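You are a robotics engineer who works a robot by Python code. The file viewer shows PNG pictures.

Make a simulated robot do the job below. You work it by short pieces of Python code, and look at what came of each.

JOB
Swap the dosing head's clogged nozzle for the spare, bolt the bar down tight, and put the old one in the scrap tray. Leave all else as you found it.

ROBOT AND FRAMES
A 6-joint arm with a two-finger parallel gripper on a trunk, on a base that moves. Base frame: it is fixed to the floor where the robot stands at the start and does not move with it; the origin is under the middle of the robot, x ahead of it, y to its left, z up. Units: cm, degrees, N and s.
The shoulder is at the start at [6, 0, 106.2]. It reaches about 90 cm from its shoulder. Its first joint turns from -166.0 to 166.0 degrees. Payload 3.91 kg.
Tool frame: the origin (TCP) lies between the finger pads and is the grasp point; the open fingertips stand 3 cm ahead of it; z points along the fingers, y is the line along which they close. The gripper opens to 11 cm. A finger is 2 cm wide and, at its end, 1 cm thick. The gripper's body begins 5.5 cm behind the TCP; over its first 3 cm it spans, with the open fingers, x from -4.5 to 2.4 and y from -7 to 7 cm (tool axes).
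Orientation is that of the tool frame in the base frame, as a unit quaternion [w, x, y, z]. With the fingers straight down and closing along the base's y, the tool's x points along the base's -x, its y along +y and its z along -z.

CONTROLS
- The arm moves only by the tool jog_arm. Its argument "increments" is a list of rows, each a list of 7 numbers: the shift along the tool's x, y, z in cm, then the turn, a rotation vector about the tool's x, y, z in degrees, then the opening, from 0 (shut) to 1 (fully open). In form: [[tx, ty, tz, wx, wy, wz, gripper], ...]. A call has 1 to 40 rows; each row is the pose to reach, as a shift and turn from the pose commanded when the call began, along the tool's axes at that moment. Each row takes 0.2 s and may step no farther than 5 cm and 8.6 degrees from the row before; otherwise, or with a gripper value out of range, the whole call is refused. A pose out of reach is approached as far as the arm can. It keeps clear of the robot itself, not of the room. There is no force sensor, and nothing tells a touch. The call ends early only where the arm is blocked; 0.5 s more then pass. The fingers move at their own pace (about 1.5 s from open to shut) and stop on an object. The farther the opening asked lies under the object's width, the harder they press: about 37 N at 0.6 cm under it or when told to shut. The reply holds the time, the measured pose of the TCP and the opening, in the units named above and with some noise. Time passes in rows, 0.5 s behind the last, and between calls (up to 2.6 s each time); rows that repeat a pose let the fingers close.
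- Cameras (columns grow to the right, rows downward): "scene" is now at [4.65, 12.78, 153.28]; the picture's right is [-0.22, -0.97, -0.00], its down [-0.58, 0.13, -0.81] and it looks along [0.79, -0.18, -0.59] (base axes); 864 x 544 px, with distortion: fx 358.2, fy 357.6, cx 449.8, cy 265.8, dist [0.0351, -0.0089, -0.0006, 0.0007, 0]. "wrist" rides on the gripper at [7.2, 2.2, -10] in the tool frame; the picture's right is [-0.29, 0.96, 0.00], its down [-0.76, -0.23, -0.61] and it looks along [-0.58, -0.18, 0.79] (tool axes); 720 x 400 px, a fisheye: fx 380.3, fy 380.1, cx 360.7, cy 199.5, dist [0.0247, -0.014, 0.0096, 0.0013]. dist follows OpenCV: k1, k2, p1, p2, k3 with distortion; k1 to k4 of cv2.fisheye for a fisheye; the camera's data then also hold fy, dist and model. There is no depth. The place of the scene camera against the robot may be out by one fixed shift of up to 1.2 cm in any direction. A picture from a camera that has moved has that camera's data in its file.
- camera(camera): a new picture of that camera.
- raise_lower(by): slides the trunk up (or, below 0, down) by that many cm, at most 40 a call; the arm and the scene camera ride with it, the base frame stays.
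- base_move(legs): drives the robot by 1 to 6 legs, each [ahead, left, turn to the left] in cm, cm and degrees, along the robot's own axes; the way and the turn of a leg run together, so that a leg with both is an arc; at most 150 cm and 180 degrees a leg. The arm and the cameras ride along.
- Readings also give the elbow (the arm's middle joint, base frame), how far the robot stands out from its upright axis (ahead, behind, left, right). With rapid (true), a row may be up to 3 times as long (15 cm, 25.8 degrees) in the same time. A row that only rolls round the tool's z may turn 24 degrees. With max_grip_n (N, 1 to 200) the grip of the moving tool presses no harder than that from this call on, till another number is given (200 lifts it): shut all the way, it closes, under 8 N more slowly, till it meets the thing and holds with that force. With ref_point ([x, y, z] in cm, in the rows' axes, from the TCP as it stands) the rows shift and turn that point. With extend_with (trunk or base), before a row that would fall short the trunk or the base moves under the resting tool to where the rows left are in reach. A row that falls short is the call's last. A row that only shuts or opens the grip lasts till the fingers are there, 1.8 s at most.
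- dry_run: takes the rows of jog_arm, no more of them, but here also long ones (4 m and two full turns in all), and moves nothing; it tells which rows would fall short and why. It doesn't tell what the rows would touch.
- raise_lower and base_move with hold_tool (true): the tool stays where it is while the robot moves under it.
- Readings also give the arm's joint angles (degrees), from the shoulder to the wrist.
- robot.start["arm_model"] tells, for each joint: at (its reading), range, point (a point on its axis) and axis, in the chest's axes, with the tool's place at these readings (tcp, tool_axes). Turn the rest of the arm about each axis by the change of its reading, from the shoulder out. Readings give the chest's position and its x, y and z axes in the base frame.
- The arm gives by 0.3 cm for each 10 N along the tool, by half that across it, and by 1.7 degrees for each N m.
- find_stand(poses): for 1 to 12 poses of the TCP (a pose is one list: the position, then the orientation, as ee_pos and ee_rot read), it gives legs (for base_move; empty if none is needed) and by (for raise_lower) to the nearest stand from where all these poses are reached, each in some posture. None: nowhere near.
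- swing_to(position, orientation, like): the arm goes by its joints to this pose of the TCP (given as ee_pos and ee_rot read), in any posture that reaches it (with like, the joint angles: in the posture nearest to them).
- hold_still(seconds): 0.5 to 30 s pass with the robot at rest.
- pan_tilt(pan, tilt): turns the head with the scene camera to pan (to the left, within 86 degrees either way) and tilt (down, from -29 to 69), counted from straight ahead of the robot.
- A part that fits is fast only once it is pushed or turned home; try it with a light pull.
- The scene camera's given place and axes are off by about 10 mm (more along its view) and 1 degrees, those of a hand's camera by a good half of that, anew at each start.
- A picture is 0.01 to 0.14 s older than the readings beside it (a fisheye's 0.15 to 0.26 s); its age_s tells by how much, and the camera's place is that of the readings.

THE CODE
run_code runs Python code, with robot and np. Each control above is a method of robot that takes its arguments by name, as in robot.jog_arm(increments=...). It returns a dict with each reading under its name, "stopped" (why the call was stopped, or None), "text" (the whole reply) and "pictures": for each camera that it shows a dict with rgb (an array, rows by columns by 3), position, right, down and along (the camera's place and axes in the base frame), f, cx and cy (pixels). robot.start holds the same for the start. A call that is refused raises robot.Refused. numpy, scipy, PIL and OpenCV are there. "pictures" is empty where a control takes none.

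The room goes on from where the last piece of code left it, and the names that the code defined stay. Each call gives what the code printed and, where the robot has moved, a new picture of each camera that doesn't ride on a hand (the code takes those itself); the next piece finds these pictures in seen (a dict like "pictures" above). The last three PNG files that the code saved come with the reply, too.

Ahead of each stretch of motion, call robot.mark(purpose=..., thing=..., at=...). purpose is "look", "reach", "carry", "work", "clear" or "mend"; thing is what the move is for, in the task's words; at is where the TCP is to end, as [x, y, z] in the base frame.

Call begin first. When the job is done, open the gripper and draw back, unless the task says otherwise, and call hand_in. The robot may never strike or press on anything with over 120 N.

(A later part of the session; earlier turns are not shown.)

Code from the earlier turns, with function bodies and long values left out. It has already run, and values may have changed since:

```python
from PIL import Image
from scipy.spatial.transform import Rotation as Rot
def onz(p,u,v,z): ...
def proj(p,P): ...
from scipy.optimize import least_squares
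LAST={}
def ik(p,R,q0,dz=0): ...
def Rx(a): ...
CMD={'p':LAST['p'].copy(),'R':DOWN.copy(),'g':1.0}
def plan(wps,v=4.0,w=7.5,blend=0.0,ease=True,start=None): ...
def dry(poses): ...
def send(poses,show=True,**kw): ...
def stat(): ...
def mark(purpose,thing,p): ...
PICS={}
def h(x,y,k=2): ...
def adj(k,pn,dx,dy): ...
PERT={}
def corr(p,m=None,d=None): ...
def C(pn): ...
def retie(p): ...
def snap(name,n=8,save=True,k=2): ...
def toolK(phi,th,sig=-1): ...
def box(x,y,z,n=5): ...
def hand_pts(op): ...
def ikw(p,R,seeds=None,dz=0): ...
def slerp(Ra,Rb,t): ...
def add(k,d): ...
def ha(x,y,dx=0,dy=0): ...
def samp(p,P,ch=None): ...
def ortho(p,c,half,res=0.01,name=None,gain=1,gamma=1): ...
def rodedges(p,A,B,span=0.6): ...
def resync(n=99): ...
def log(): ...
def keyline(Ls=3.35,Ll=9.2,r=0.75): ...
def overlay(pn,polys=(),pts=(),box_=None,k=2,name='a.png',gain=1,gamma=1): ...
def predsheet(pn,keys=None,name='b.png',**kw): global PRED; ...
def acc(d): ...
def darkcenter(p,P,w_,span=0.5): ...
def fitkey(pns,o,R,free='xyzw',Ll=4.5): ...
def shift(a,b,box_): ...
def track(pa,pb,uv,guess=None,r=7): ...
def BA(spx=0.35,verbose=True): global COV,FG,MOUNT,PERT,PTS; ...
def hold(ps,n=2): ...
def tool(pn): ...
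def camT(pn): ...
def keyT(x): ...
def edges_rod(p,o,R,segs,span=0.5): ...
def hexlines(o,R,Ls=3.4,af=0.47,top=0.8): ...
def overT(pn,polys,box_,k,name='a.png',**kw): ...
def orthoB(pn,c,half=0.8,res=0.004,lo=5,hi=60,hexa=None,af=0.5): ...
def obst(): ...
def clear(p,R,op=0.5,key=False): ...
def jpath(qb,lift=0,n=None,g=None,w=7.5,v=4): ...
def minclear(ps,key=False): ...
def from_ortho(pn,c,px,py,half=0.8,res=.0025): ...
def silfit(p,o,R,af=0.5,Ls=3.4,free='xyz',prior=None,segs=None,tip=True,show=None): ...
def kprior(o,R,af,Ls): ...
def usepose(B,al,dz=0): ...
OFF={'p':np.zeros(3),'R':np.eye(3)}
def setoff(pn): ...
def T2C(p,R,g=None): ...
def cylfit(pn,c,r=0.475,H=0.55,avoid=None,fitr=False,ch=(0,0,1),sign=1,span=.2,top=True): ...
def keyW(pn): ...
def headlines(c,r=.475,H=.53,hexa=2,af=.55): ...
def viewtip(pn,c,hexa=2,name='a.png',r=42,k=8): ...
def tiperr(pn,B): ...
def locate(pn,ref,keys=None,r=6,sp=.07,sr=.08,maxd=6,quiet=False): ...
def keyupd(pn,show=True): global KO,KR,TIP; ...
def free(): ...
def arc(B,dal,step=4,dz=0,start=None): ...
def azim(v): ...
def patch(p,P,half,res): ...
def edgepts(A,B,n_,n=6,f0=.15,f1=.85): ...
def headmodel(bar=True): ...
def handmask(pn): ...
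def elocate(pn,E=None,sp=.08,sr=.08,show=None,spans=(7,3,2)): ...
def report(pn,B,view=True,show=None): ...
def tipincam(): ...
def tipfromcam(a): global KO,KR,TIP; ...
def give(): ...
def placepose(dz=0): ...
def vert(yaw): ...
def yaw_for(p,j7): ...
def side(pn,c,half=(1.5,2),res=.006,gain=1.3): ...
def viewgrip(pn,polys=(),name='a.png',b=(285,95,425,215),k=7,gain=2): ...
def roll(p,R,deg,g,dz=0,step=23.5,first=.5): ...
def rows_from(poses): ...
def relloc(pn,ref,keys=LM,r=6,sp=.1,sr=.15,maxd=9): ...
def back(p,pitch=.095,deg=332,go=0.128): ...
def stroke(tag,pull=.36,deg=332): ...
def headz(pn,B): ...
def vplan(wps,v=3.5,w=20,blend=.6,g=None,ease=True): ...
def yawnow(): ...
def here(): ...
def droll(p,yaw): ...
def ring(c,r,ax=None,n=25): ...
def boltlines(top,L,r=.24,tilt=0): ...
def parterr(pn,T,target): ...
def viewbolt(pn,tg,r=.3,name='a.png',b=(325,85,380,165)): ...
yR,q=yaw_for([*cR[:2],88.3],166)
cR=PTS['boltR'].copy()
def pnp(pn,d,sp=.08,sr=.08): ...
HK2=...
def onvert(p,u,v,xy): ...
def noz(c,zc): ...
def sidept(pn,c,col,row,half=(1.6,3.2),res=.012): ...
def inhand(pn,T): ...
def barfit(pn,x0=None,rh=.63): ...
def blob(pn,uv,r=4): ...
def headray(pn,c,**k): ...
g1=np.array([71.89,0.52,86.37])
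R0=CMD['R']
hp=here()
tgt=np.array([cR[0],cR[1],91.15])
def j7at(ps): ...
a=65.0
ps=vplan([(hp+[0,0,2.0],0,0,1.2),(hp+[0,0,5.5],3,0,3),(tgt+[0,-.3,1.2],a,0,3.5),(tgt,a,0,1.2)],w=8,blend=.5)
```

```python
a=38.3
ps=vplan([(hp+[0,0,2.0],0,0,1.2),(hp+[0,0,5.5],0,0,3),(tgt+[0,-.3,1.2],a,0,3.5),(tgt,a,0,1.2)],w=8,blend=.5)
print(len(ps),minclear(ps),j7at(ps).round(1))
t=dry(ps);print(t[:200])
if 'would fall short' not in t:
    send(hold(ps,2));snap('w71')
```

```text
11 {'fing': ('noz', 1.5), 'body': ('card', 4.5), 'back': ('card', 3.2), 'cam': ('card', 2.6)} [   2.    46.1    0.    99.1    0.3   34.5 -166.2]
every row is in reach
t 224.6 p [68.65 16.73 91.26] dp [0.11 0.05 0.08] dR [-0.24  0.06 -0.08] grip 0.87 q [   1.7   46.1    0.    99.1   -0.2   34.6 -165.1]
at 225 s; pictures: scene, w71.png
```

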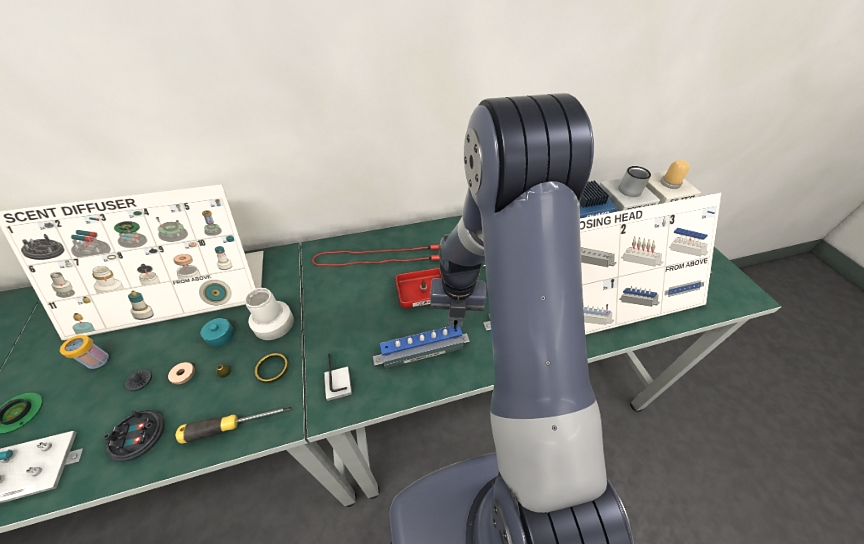

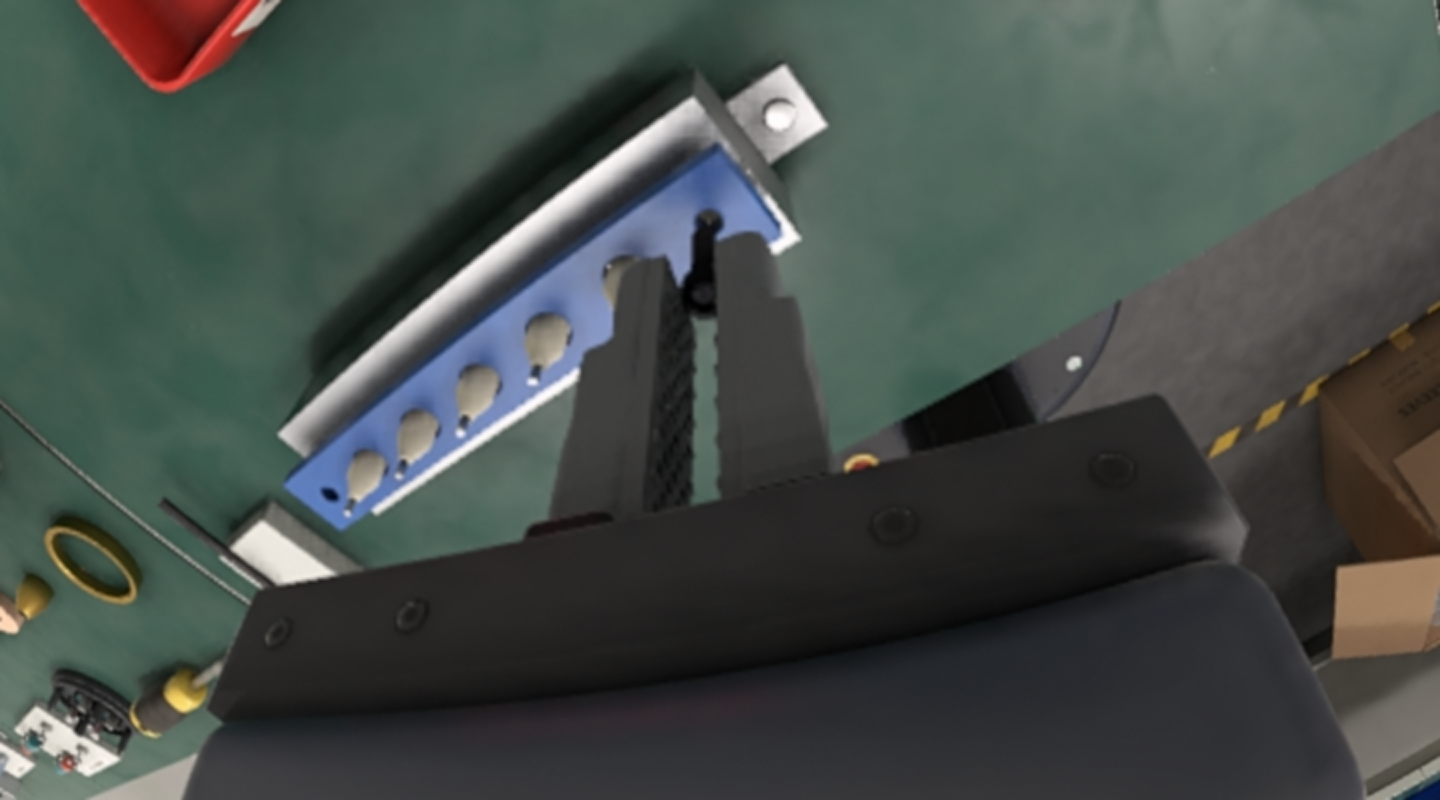

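```python
FIX=['baseBR','baseFR','baseBL','n3','n2','n1','blkBR']
def direct(pn,keys=FIX,ref='w44'):
    pass
print(relloc('w45','w44',FIX+['barBR','barBL'],maxd=12),tool('w45')[0].round(3))
print(relloc('w71','w45',FIX+[onz(C('w45'),390,68,80.5),onz(C('w45'),392,41,80.3),onz(C('w45'),416,73,80.3)],maxd=10),tool('w71')[0].round(3))
hR=np.array([cR[0],cR[1],85.1])
tp,tR=tool('w71')
BT=np.array([0.0,0.0,5.35])
bl=[P@tR.T+tp for P in boltlines([0,0,2.42],2.38)]
a=overlay('w71',[],[PTS[k] for k in ['baseBR','baseFR','barBR','barFR']],box_=(325,40,405,165),k=8,name=None,gain=1.3,gamma=.7)
b=overlay('w71',bl+[ring(hR,.3)],box_=(325,40,405,165),k=8,name=None,gain=1.3,gamma=.7)
Image.fromarray(np.hstack([a,b])).save('a.png')
```

```text
(7, 1.2394745050742983) [68.66  16.759 89.001]
(6, 0.23058754522480385) [68.766 16.814 91.228]
at 225 s; pictures: a.png
```

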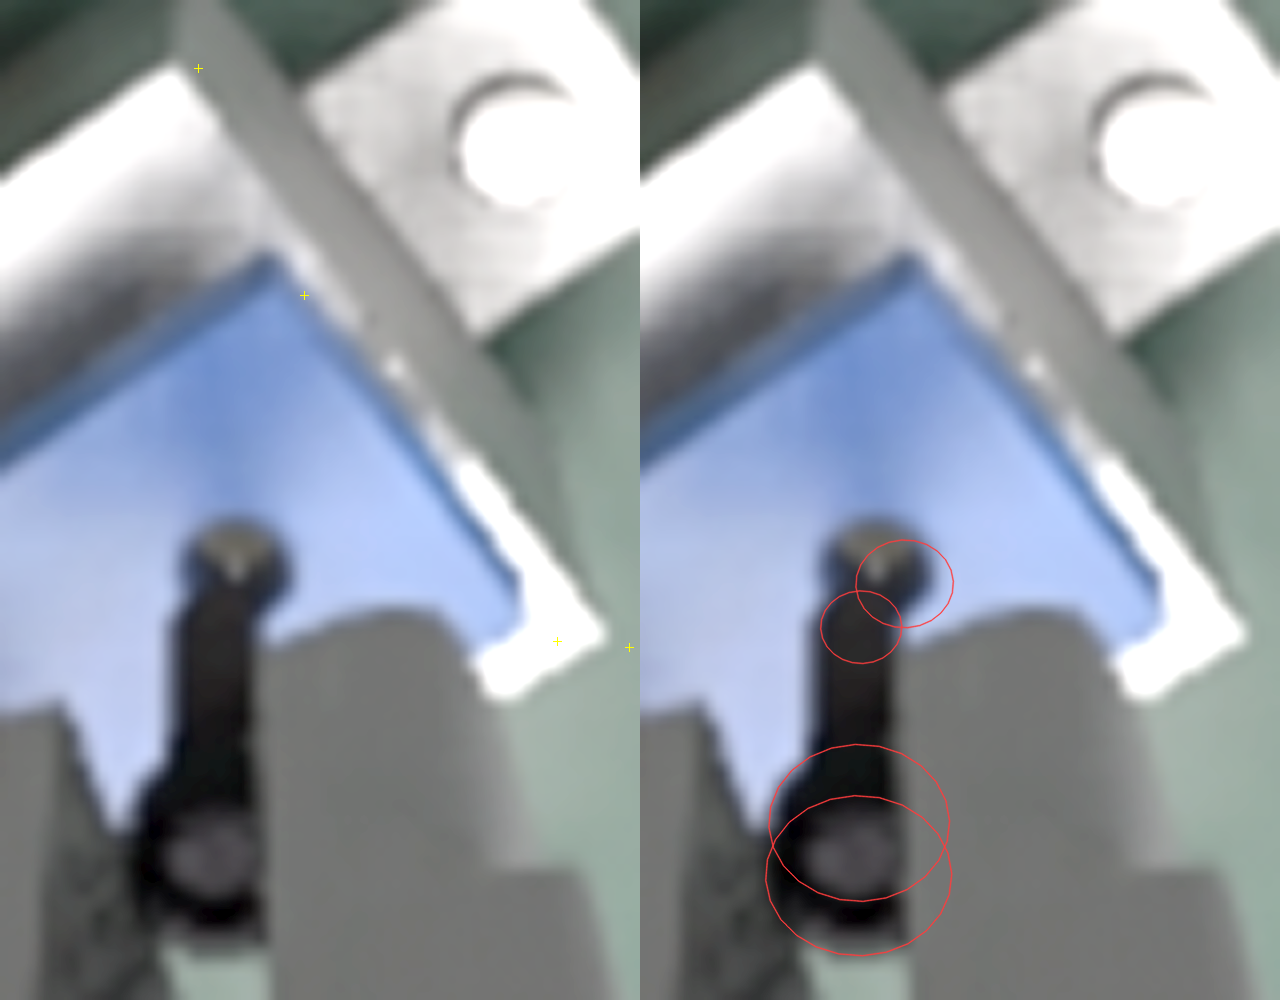

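```python
def reg(pn,obs,sp=.1,sr=.15,spx=.35):
    X=np.array([PTS[k] if isinstance(k,str) else k for k,_ in obs]);UV=np.array([uv for _,uv in obs],float)
    o=least_squares(lambda d:np.r_[((proj(corr(PICS[pn],None,d),X)-UV)/spx).ravel(),d[:3]/sp,d[3:]/sr],np.zeros(6),loss='soft_l1');PERT[pn]=o.x
    print(pn,'pert',o.x.round(3),'res',(o.fun[:-6].reshape(-1,2)*spx).round(1).tolist(),'tcp',tool(pn)[0].round(3))
z8=lambda x,y,x0=325,y0=40,k=8:np.array([x0+(x+.5)/k-.5,y0+(y+.5)/k-.5])
PTS['n4']=np.array([68.33,22.01,87.4])
ob=[('baseBR',z8(172,64)),('baseFR',z8(607,633)),('n4',blob('w71',h(533,380),3)),('n3',blob('w71',h(461,431),3)),('n2',blob('w71',h(400,474),3)),('n1',blob('w71',h(348,510),3)),('baseBL',h(278,433))]
reg('w71',ob)
PERT.pop('w45',None)
hole=onz(C('w71'),*z8(237,568),85.1);print('hole',hole.round(3),'bar corners',onz(C('w71'),*z8(272,283),85.1).round(2),onz(C('w71'),*z8(522,630),85.1).round(2))
BT=np.array([0.0,-0.03,5.35]);parterr('w71',BT,hole)
viewbolt('w71',hole,.33,b=(330,95,380,165))
```

```text
w71 pert [-0.04  -0.058  0.022  0.07  -0.022 -0.14 ] res [[-0.1, -0.4], [-0.1, 0.7], [0.5, 0.5], [0.0, -0.2], [0.0, -0.2], [0.0, -0.1], [-0.5, 0.3]] tcp [68.607 16.677 91.282]
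hole [68.574 16.594 85.1  ] bar corners [70.01 15.39 85.1 ] [67.24 15.35 85.1 ]
w71 tip-target [0.057 0.11  0.832] true-cmd [ 0.067 -0.004  0.102]
at 225 s; pictures: a.png
```

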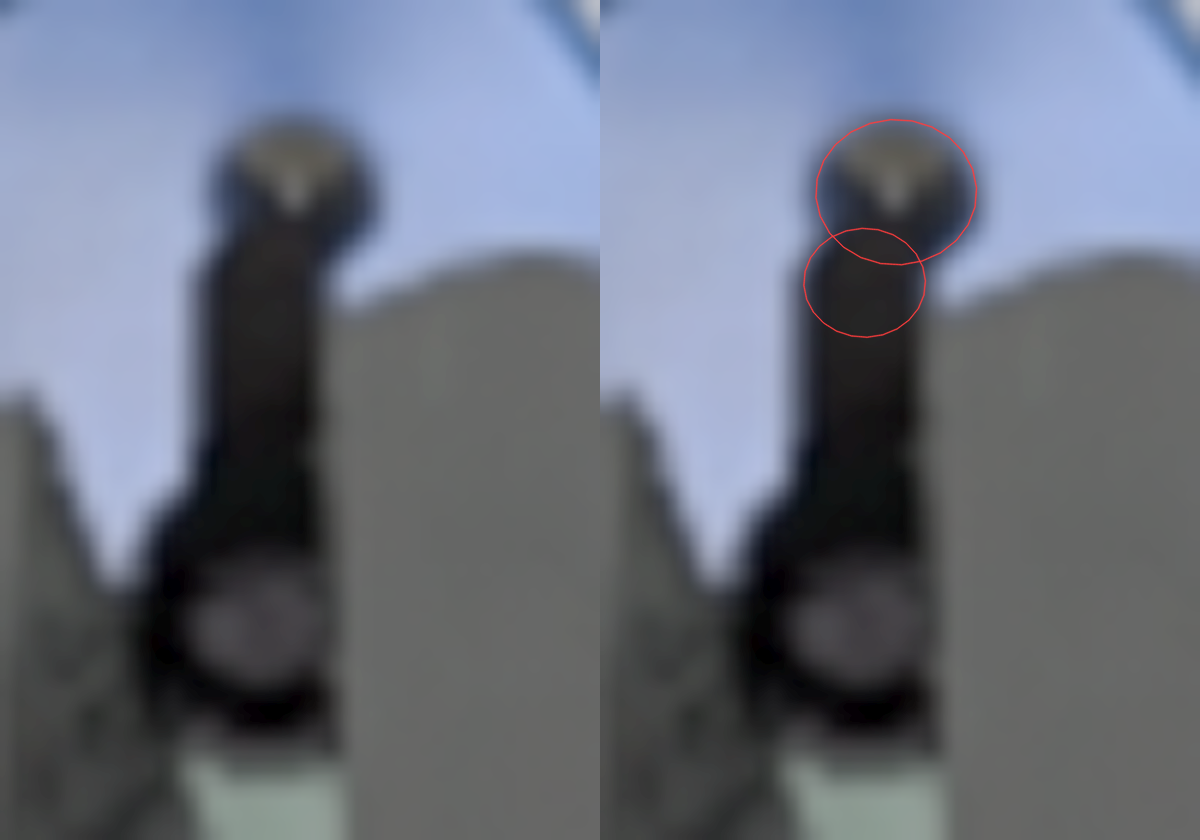

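```python
p1=CMD['p']+[-0.07,-0.08,-0.55]
ps=plan([(p1,None,0,.55),(p1+[0,0,-0.62],None,0,.4)],blend=.3)
send(hold(ps,2));snap('w72',save=False)
KR_=['baseBR','baseFR','baseBL','n4','n3','n2','n1','barBR',onz(C('w71'),389,57,80.5),onz(C('w71'),392,33,80.3),onz(C('w71'),413,62,80.3)]
print(relloc('w72','w71',KR_));parterr('w72',BT,np.array([68.55,16.61,85.1]))
viewbolt('w72',hole,.33,b=(330,95,380,165))
```

```text
t 226.1 p [68.54 16.69 90.06] dp [0.07 0.09 0.05] dR [-0.24  0.06 -0.08] grip 0.87 q [   1.9   47.8    0.    99.2   -0.2   32.9 -165.4]
(9, 0.13810120283059746)
w72 tip-target [-0.058 -0.004 -0.403] true-cmd [-0.002 -0.013  0.037]
at 226 s; pictures: scene, a.png
```

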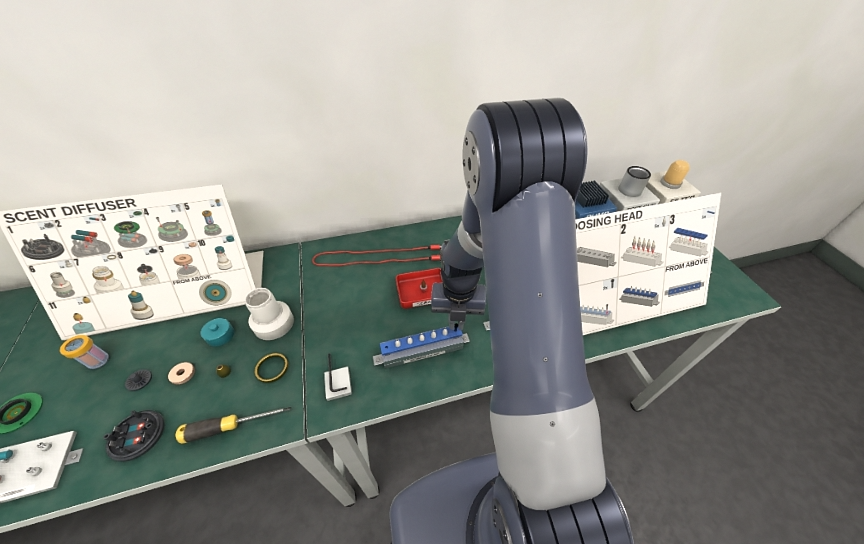

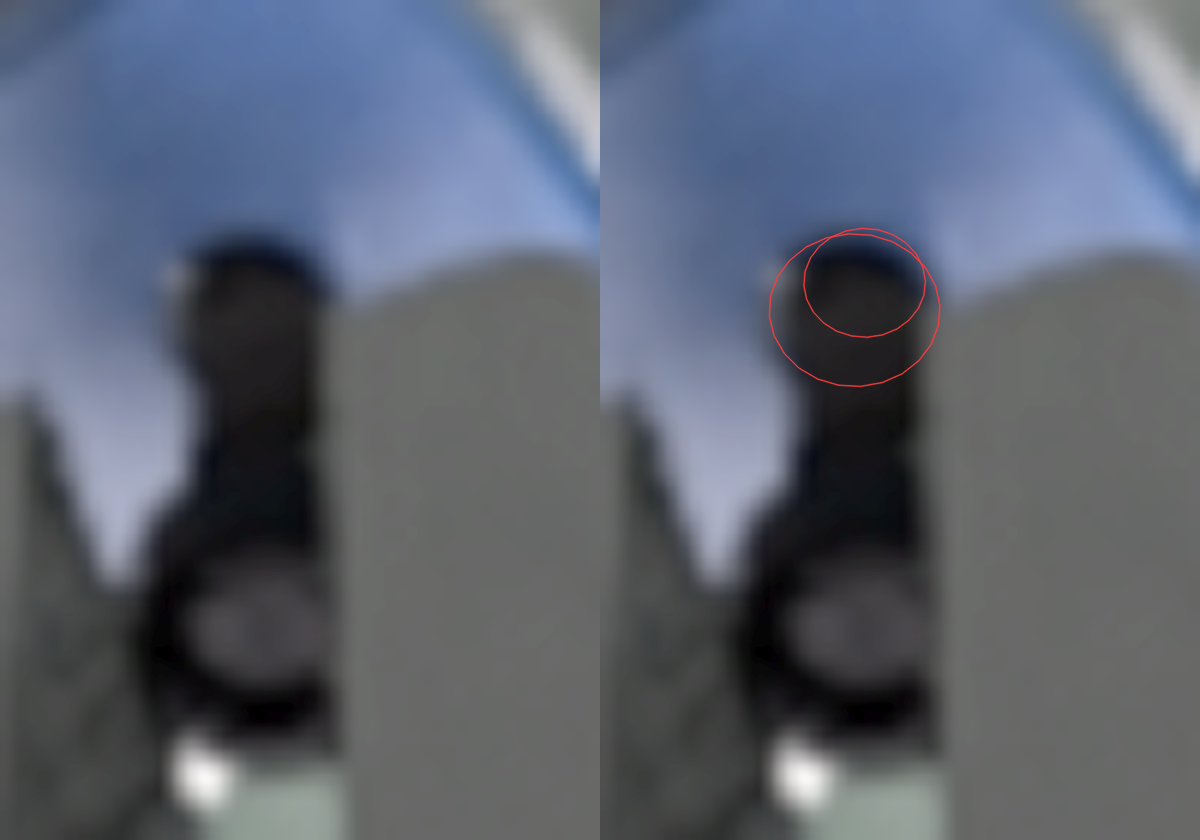

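```python
ps=plan([(CMD['p']+[0.03,0,-0.85],None,0,.4)])
send(hold(ps,2));snap('w73',save=False)
print(relloc('w73','w72',KR_));parterr('w73',BT,np.array([68.54,16.62,85.1]))
viewbolt('w73',hole,.33,b=(330,95,380,165))
```

```text
t 227.6 p [68.5  16.73 89.24] dp [0.01 0.13 0.08] dR [-0.24  0.06 -0.08] grip 0.87 q [   1.9   49.     0.    99.    -0.2   31.9 -165.3]
(9, 0.12467038604099656)
w73 tip-target [ 0.009  0.021 -1.173] true-cmd [0.02  0.023 0.117]
at 228 s; pictures: scene, a.png
```

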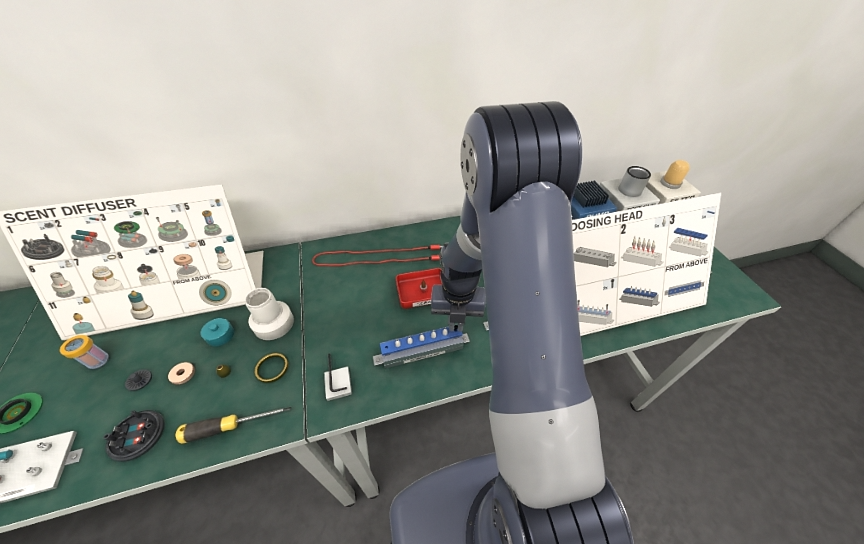

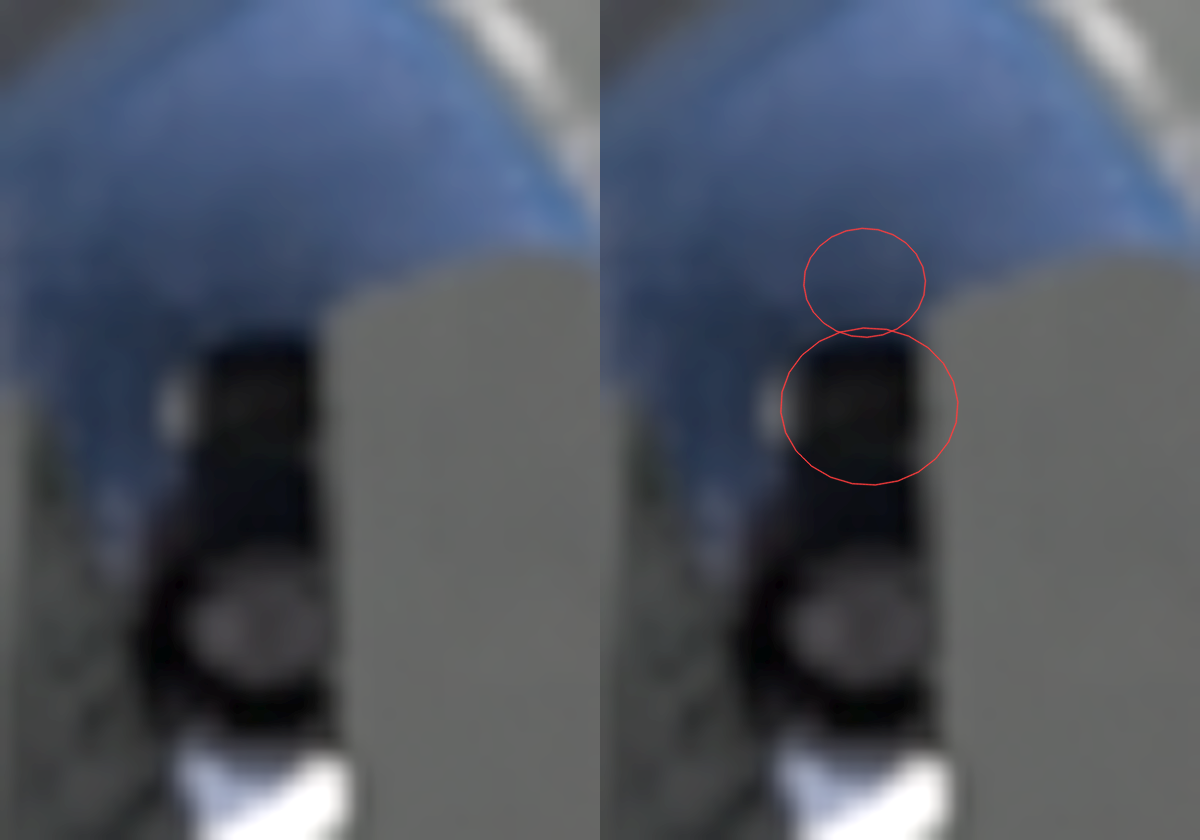

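```python
ps=plan([(CMD['p']+[0.0,-0.01,-0.92],None,0,.4)])
send(hold(ps,2));snap('w74',save=False)
print(relloc('w74','w73',KR_));parterr('w74',BT,np.array([68.54,16.62,85.1]));print('head top',tool('w74')[0][2]-2.42)
viewbolt('w74',hole,.33,b=(330,95,380,165))
```

```text
t 229.1 p [68.37 16.59 88.45] dp [-0.13  0.    0.21] dR [-0.35  0.03 -0.24] grip 0.87 q [   1.9   50.1    0.    98.8   -0.1   30.9 -165.4]
(9, 0.0967478644050459)
w74 tip-target [ 0.015  0.008 -1.918] true-cmd [-0.004  0.02   0.292]
head top 86.1116297220801
at 229 s; pictures: scene, a.png
```

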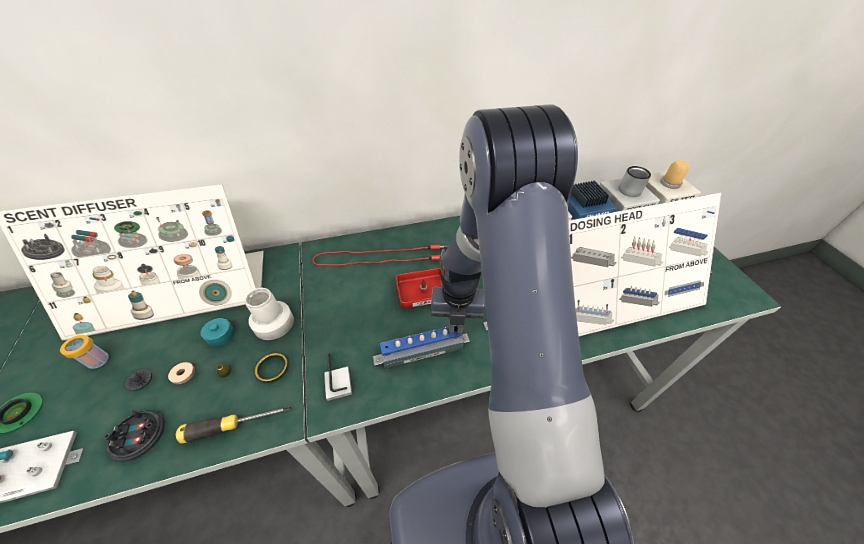

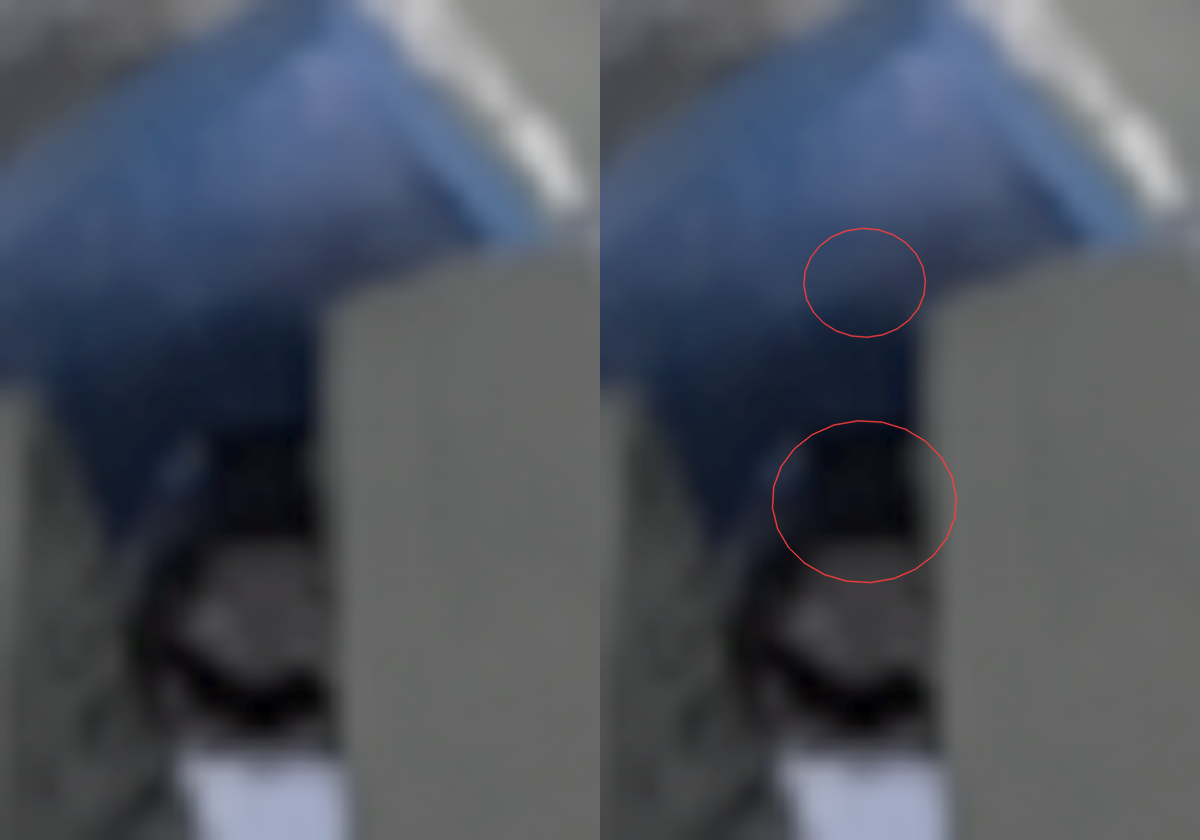

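```python
mark('work','bolt',(cR[0],cR[1],88.3))
def cw(tag,dz=-.09,deg=331,shut=True):
    p=CMD['p'].copy();R=CMD['R']
    send(([(p,R,0.0)] if shut else [])+roll(p,R,-deg,0,dz=dz),show=False)
    print(tag,'t',LAST['clock'],'grip',LAST['grip_width'],'cmd z',CMD['p'][2].round(2),'meas-cmd',(LAST['p']-CMD['p']).round(2),'roll give',Rot.from_matrix(LAST['R']@CMD['R'].T).as_rotvec(degrees=True)[2].round(2),'j7',LAST['q'][6])
def ccwopen(z,deg=331,go=0.13):
    q=CMD['p'].copy();R=CMD['R'];send([(q,R,go)]+roll(q,R,deg,go,dz=z-q[2]),show=False)
cw('R1',shut=False)
ccwopen(88.42)
snap('w75',save=False);stat()
print(relloc('w75','w74',KR_),tool('w75')[0].round(3));headz('w75',np.array([68.54,16.62,86.0]))
overlay('w75',[ring(np.array([68.54,16.62,86.02]),.475)],box_=(320,95,390,170),k=11,gain=1.5,gamma=.6);
```

```text
R1 t 232.8 grip 0.87 cmd z 88.15 meas-cmd [0.01 0.11 0.2 ] roll give -0.04 j7 164.8
t 236.8 p [68.58 16.59 88.31] dp [ 0.08 -0.   -0.11] dR [-0.22  0.42  0.33] grip 1.45 q [   1.9   50.2    0.    98.7   -0.1   31.1 -166. ]
(6, 0.26214630120960436) [68.38  16.487 88.301]
w75 cyl [68.42 16.51 86.  ] r 0.475 n 37 rms 0.031
head top z 86.05 side [-0.09 -0.13]
at 237 s; pictures: scene, a.png
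```

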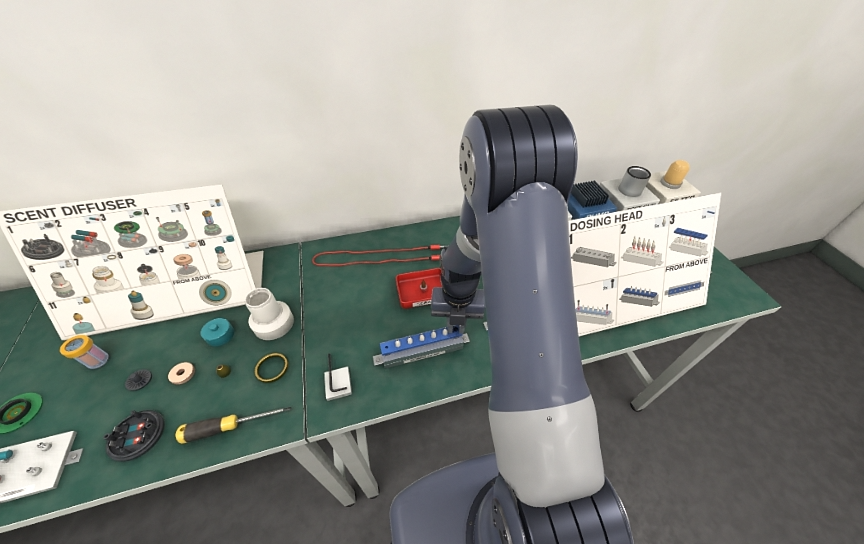

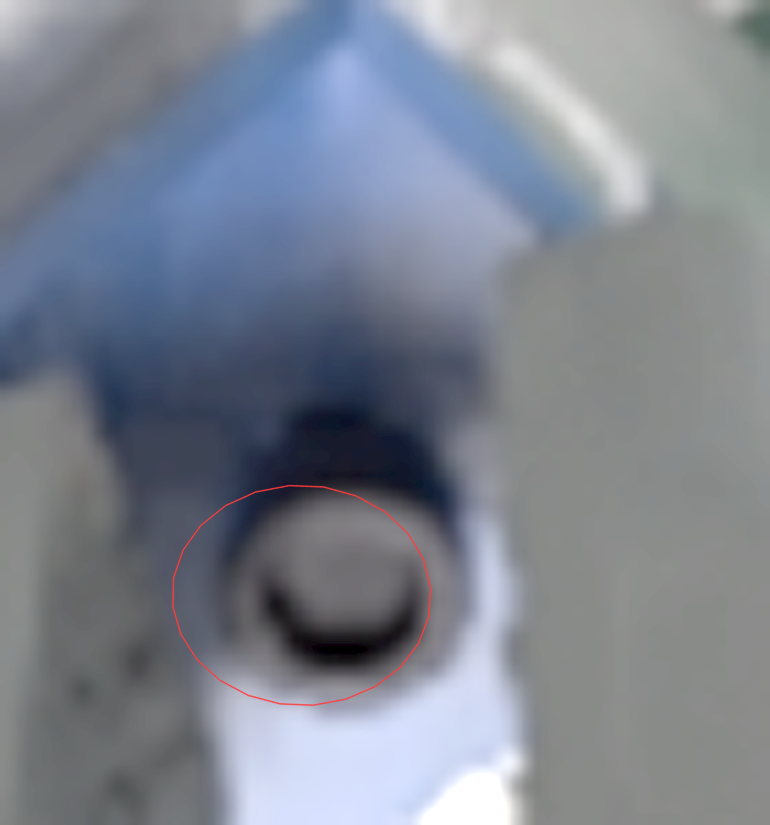

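```python
snap('w75',save=False)
print(relloc('w75','w74',KR_),tool('w75')[0].round(3));headz('w75',np.array([68.54,16.62,86.0]))
overlay('w75',[ring(np.array([68.54,16.62,86.02]),.475)],box_=(320,95,390,170),k=11,gain=1.5,gamma=.6);
```

```text
(6, 0.2661215112685795) [68.381 16.487 88.301]
w75 cyl [68.416 16.514 86.   ] r 0.475 n 37 rms 0.033
head top z 86.06 side [-0.09 -0.13]
at 237 s; pictures: a.png
```

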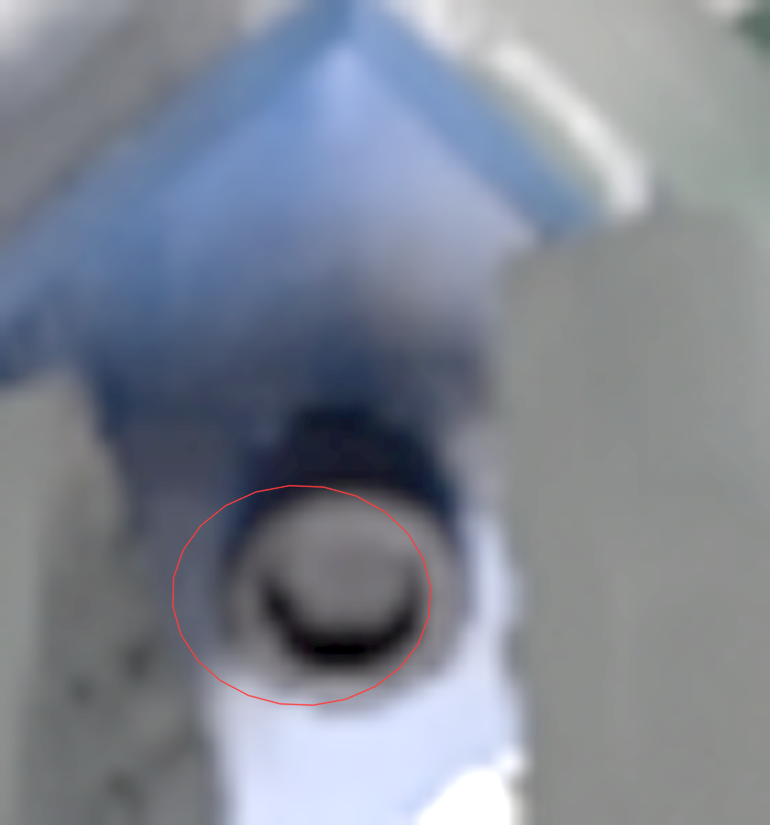

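```python
def relloc2(pn,ref,keys,rz=(0,-1,-2,-3,1,2,3),r=6):
    best=None
    for a in rz:
        d0=np.array([0,0,0,0,0,a],float);PERT[pn]=d0;K=[];UV=[];m0,m1=handmask(ref),handmask(pn)
        for k in keys:
            P=PTS[k] if isinstance(k,str) else k
            a_=proj(C(ref),P)[0];g=proj(C(pn),P)[0]
            if not all(r+1<x[0]<718-r and r+1<x[1]<390 for x in(a_,g)): continue
            if m0[int(a_[1])-4:int(a_[1])+5,int(a_[0])-4:int(a_[0])+5].any() or m1[int(g[1]),int(g[0])]: continue
            t=np.array(track(ref,pn,a_,g,r=r))
            if np.abs(t-g).max()<9: K.append(P);UV.append(t)
        if len(K)<4: continue
        X=np.array(K);UV=np.array(UV)
        o=least_squares(lambda d:np.r_[((proj(corr(PICS[pn],None,d),X)-UV)/.25).ravel(),d[:3]/.1,d[3:5]/.2,d[5]/3],d0,loss='soft_l1')
        sc=(int((np.abs(o.fun[:-6].reshape(-1,2)).max(1)<2).sum()),-o.cost)
        if best is None or sc>best[0]: best=(sc,o.x,len(K))
    PERT[pn]=best[1];return best[0][0],best[2],best[1].round(2)
print(relloc2('w75','w74',KR_),tool('w75')[0].round(3));headz('w75',np.array([68.54,16.62,86.0]))
overlay('w75',[ring(np.array([68.54,16.62,86.02]),.475)],box_=(320,95,390,170),k=11,gain=1.5,gamma=.6);
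```

```text
(4, 6, array([-0.07,  0.04,  0.1 , -0.16, -0.39, -6.4 ])) [68.515 16.627 88.406]
w75 cyl [68.548 16.648 86.   ] r 0.475 n 37 rms 0.033
head top z 86.02 side [0.02 0.02]
at 237 s; pictures: a.png
```

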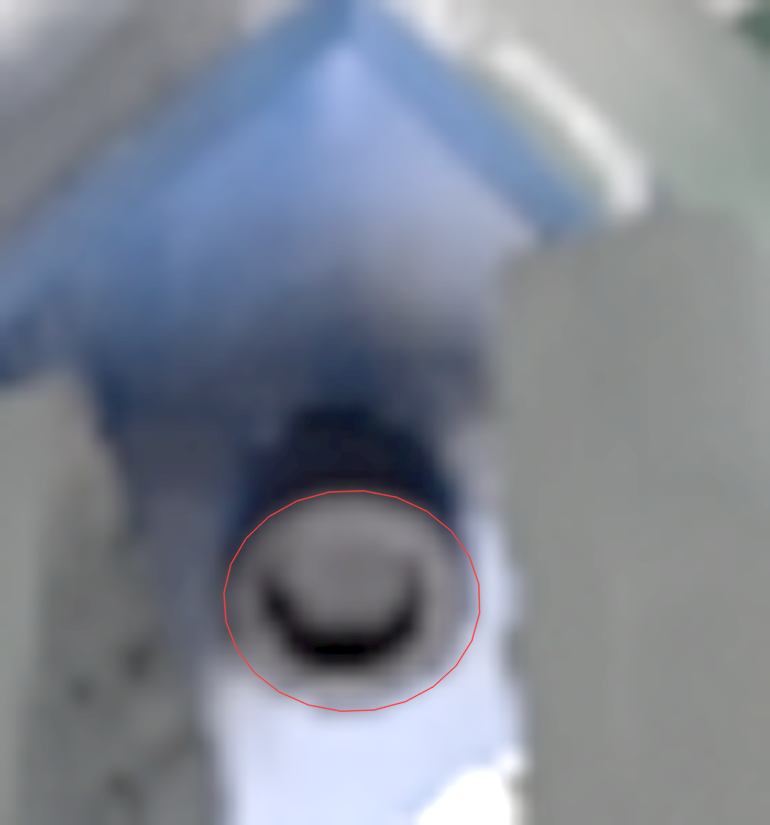

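```python
def ccwopen(z,deg=331,go=0.13,n=0):
    q=CMD['p'].copy();R=CMD['R'];send(hold([(q,R,go)]+roll(q,R,deg,go,dz=z-q[2]),n),show=False)
cw('R2',dz=-.12);ccwopen(88.37)
cw('R3',dz=-.12);ccwopen(88.35)
cw('R4',dz=-.12);ccwopen(88.34,n=2)
snap('w76',save=False);stat()
print(relloc2('w76','w74',KR_),tool('w76')[0].round(3));headz('w76',np.array([68.54,16.62,85.75]))
overlay('w76',[ring(np.array([68.54,16.62,85.745]),.475)],box_=(320,95,390,170),k=11,gain=1.5,gamma=.6);
```

```text
R2 t 240.8 grip 0.82 cmd z 88.3 meas-cmd [ 0.09  0.09 -0.05] roll give 0.07 j7 164.6
R3 t 248.8 grip 0.87 cmd z 88.25 meas-cmd [ 0.1  -0.04 -0.02] roll give 0.07 j7 164.2
R4 t 256.8 grip 0.82 cmd z 88.23 meas-cmd [0.02 0.04 0.04] roll give -0.15 j7 165.1
t 261.2 p [68.42 16.59 88.31] dp [-0.08 -0.   -0.03] dR [-0.19  0.31 -0.24] grip 1.42 q [   1.9   50.3    0.    98.7   -0.1   31.1 -165.5]
(8, 8, array([ 0.05, -0.07,  0.08, -0.07, -0.42,  0.38])) [68.47  16.522 88.387]
w76 cyl [68.527 16.612 85.75 ] r 0.475 n 36 rms 0.023
head top z 85.76 side [-0.01 -0.01]
at 261 s; pictures: scene, a.png
```

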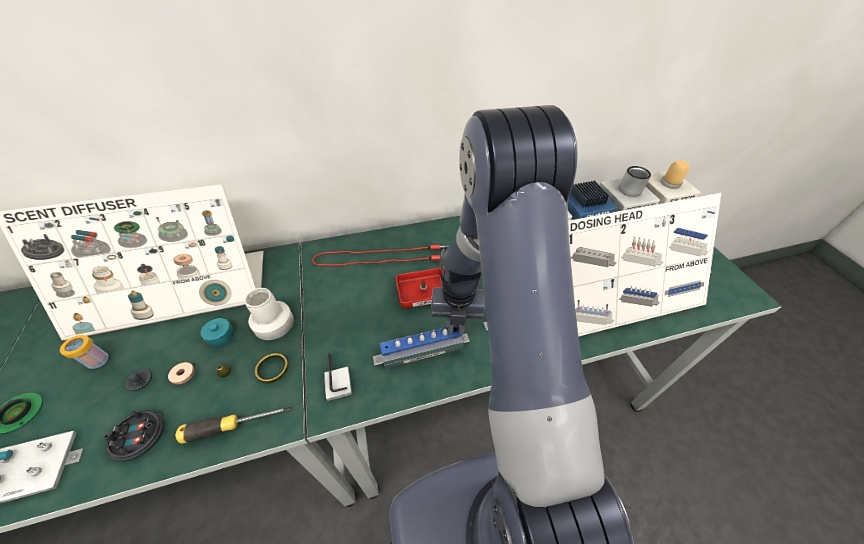

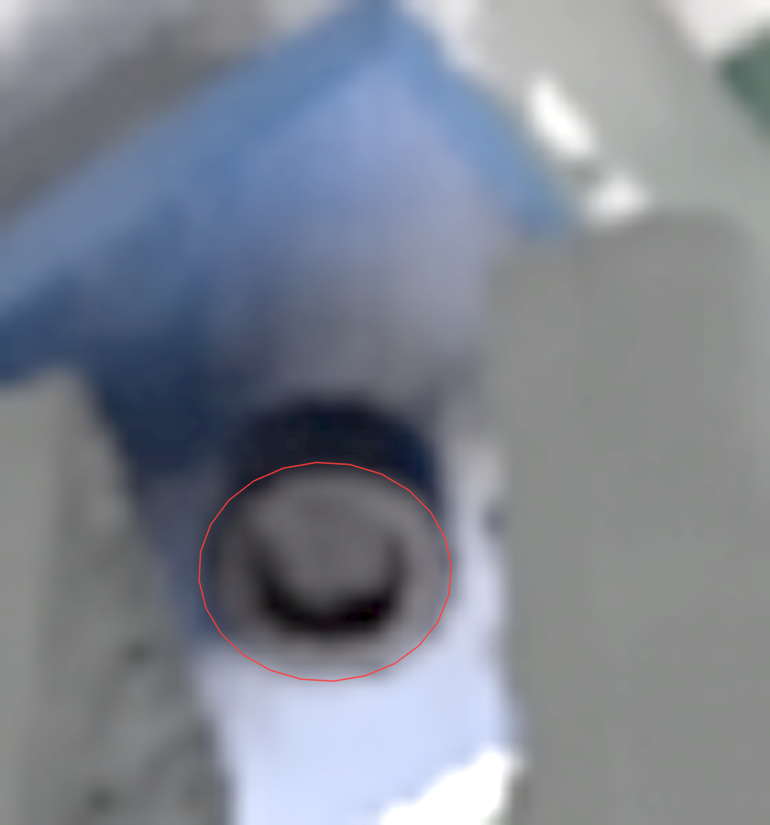

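```python
p=CMD['p'].copy();R=CMD['R']
send(hold([(p,R,0.0)]+roll(p,R,-331,0,dz=-.1),2));snap('w77',save=False)
print(relloc('w77','w44',FIX+['barBR','barBL','n5'],sr=.5),tool('w77')[0].round(3),PERT['w77'].round(2),'yaw cmd-true',azim(-PICS['w77']['cR'][:,0])-azim(-tool('w77')[1][:,0]))
ims=[overlay(pn,box_=(320,95,390,170),k=9,gain=1.5,gamma=.6,name=None) for pn in('w77','w76')]
Image.fromarray(np.hstack(ims)).save('a.png')
```

```text
t 265.4 p [68.48 16.59 88.28] dp [-0.02  0.    0.04] dR [-0.16  0.2  -0.15] grip 0.8 q [  1.9  50.3   0.   98.6   0.   31.  165.3]
(8, 0.2185887631755854) [68.531 16.622 88.378] [ 0.05  0.03  0.1  -0.05  0.06  0.2 ] yaw cmd-true -0.05167417786248052
at 265 s; pictures: scene, a.png
```

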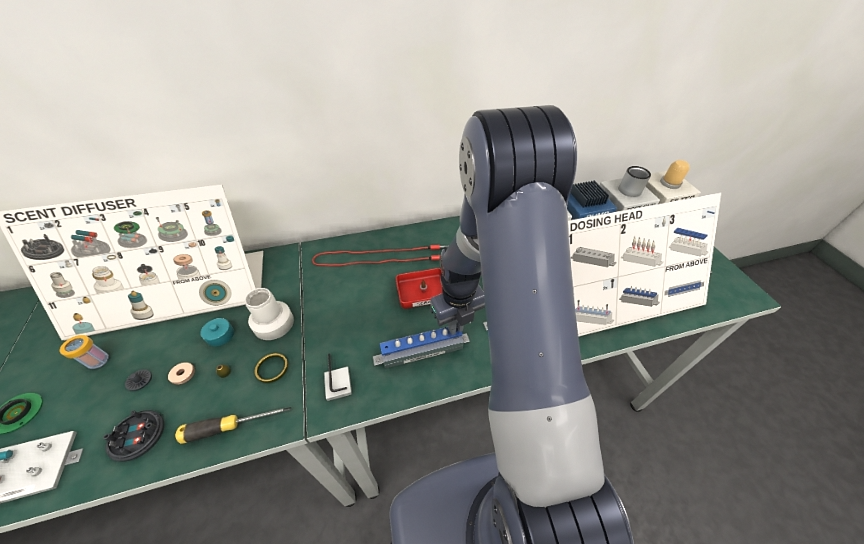

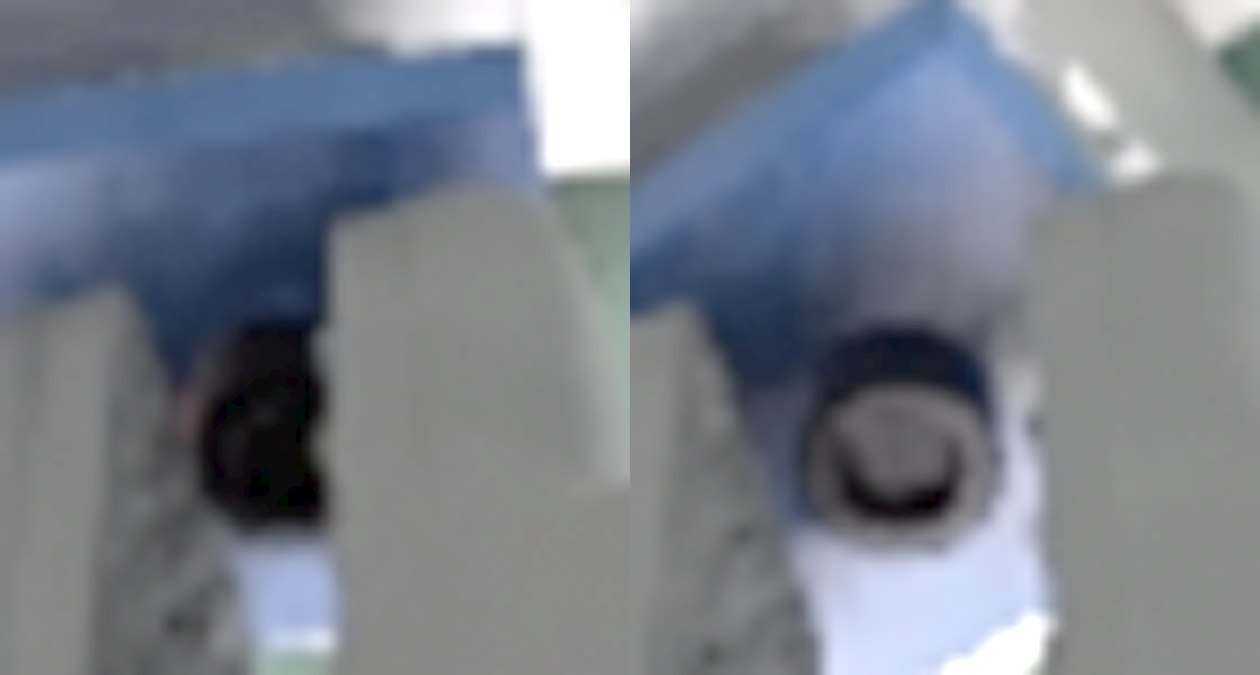

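```python
ccwopen(88.30,n=2)
snap('w78',save=False);stat()
print(relloc2('w78','w76',KR_),tool('w78')[0].round(3));zz=headz('w78',np.array([68.54,16.62,85.66]))
ims=[orthoB(pn,np.array([68.54,16.62,z]),half=.7,res=.003,lo=0,hi=70) for pn,z in(('w75',86.02),('w76',85.76),('w78',zz))]
Image.fromarray(np.hstack(ims)).save('a.png')
```

```text
t 269.9 p [68.45 16.56 88.27] dp [-0.05 -0.03 -0.03] dR [-0.13  0.09  0.18] grip 1.41 q [   2.1   50.3    0.    98.8    0.2   30.7 -166.3]
(7, 7, array([ 0.05, -0.05,  0.06,  0.05, -0.42,  0.04])) [68.498 16.513 88.332]
w78 cyl [68.496 16.628 85.66 ] r 0.475 n 36 rms 0.016
head top z 85.73 side [-0.01 -0.02]
at 270 s; pictures: scene, a.png
```

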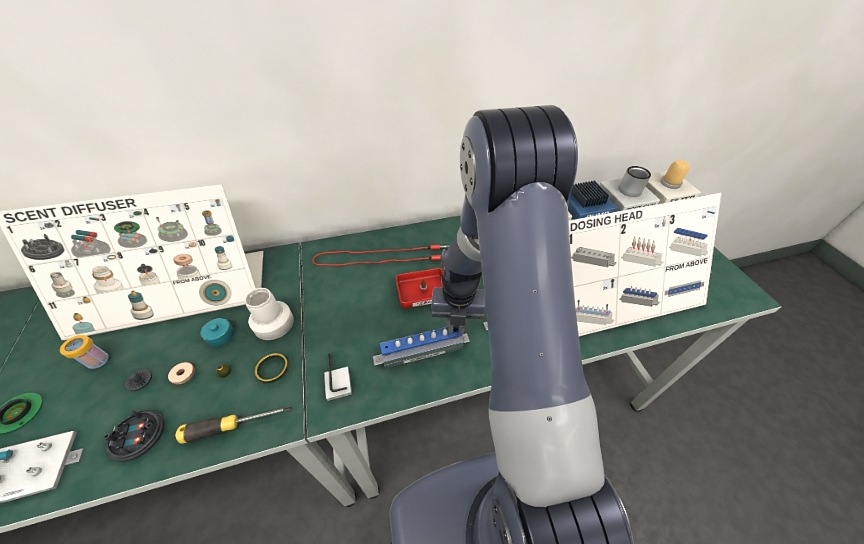

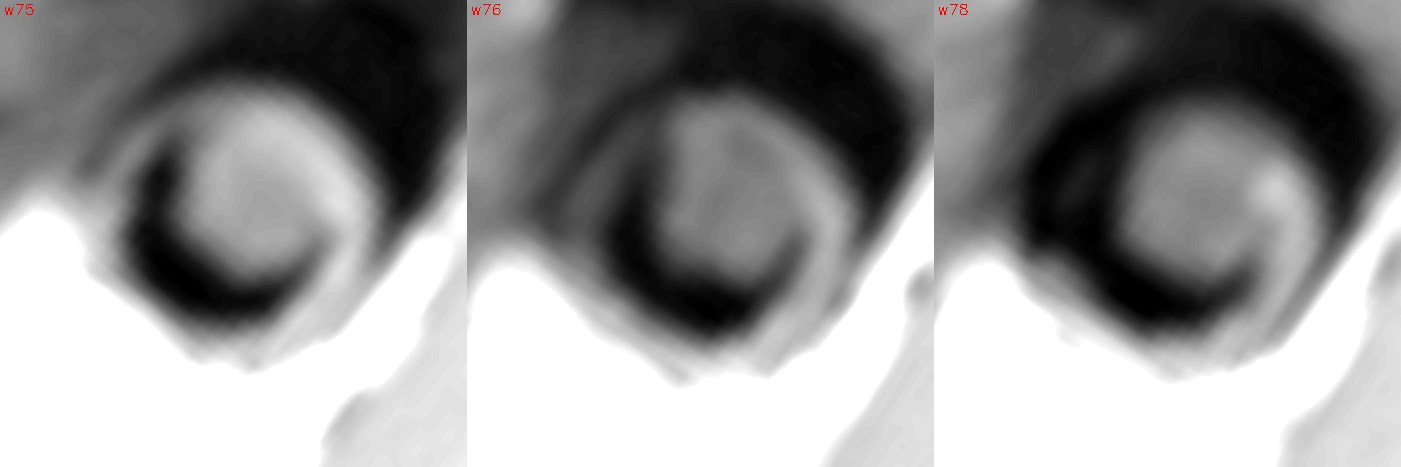

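```python
p=CMD['p'].copy();R=CMD['R']
send(hold([(p,R,0.0)]+roll(p,R,-331,0,dz=-.05),2));snap('w79',save=False)
print(relloc('w79','w77',FIX+['barBR','barBL','n5'],sr=.5),tool('w79')[0].round(3),PERT['w79'].round(2),'yaw cmd-true',azim(-PICS['w79']['cR'][:,0])-azim(-tool('w79')[1][:,0]))
ims=[overlay(pn,box_=(320,95,390,170),k=9,gain=2.5,gamma=.6,name=None) for pn in('w79','w77')]
Image.fromarray(np.hstack(ims)).save('a.png')
```

```text
t 274.1 p [68.48 16.6  88.28] dp [-0.02  0.01  0.03] dR [-0.26  0.14 -0.04] grip 0.87 q [  1.9  50.4   0.   98.7  -0.2  30.9 165.5]
(7, 0.049000797631975956) [68.528 16.63  88.377] [ 0.04  0.03  0.1  -0.1  -0.1   0.19] yaw cmd-true -0.1545642447208877
at 274 s; pictures: scene, a.png
```

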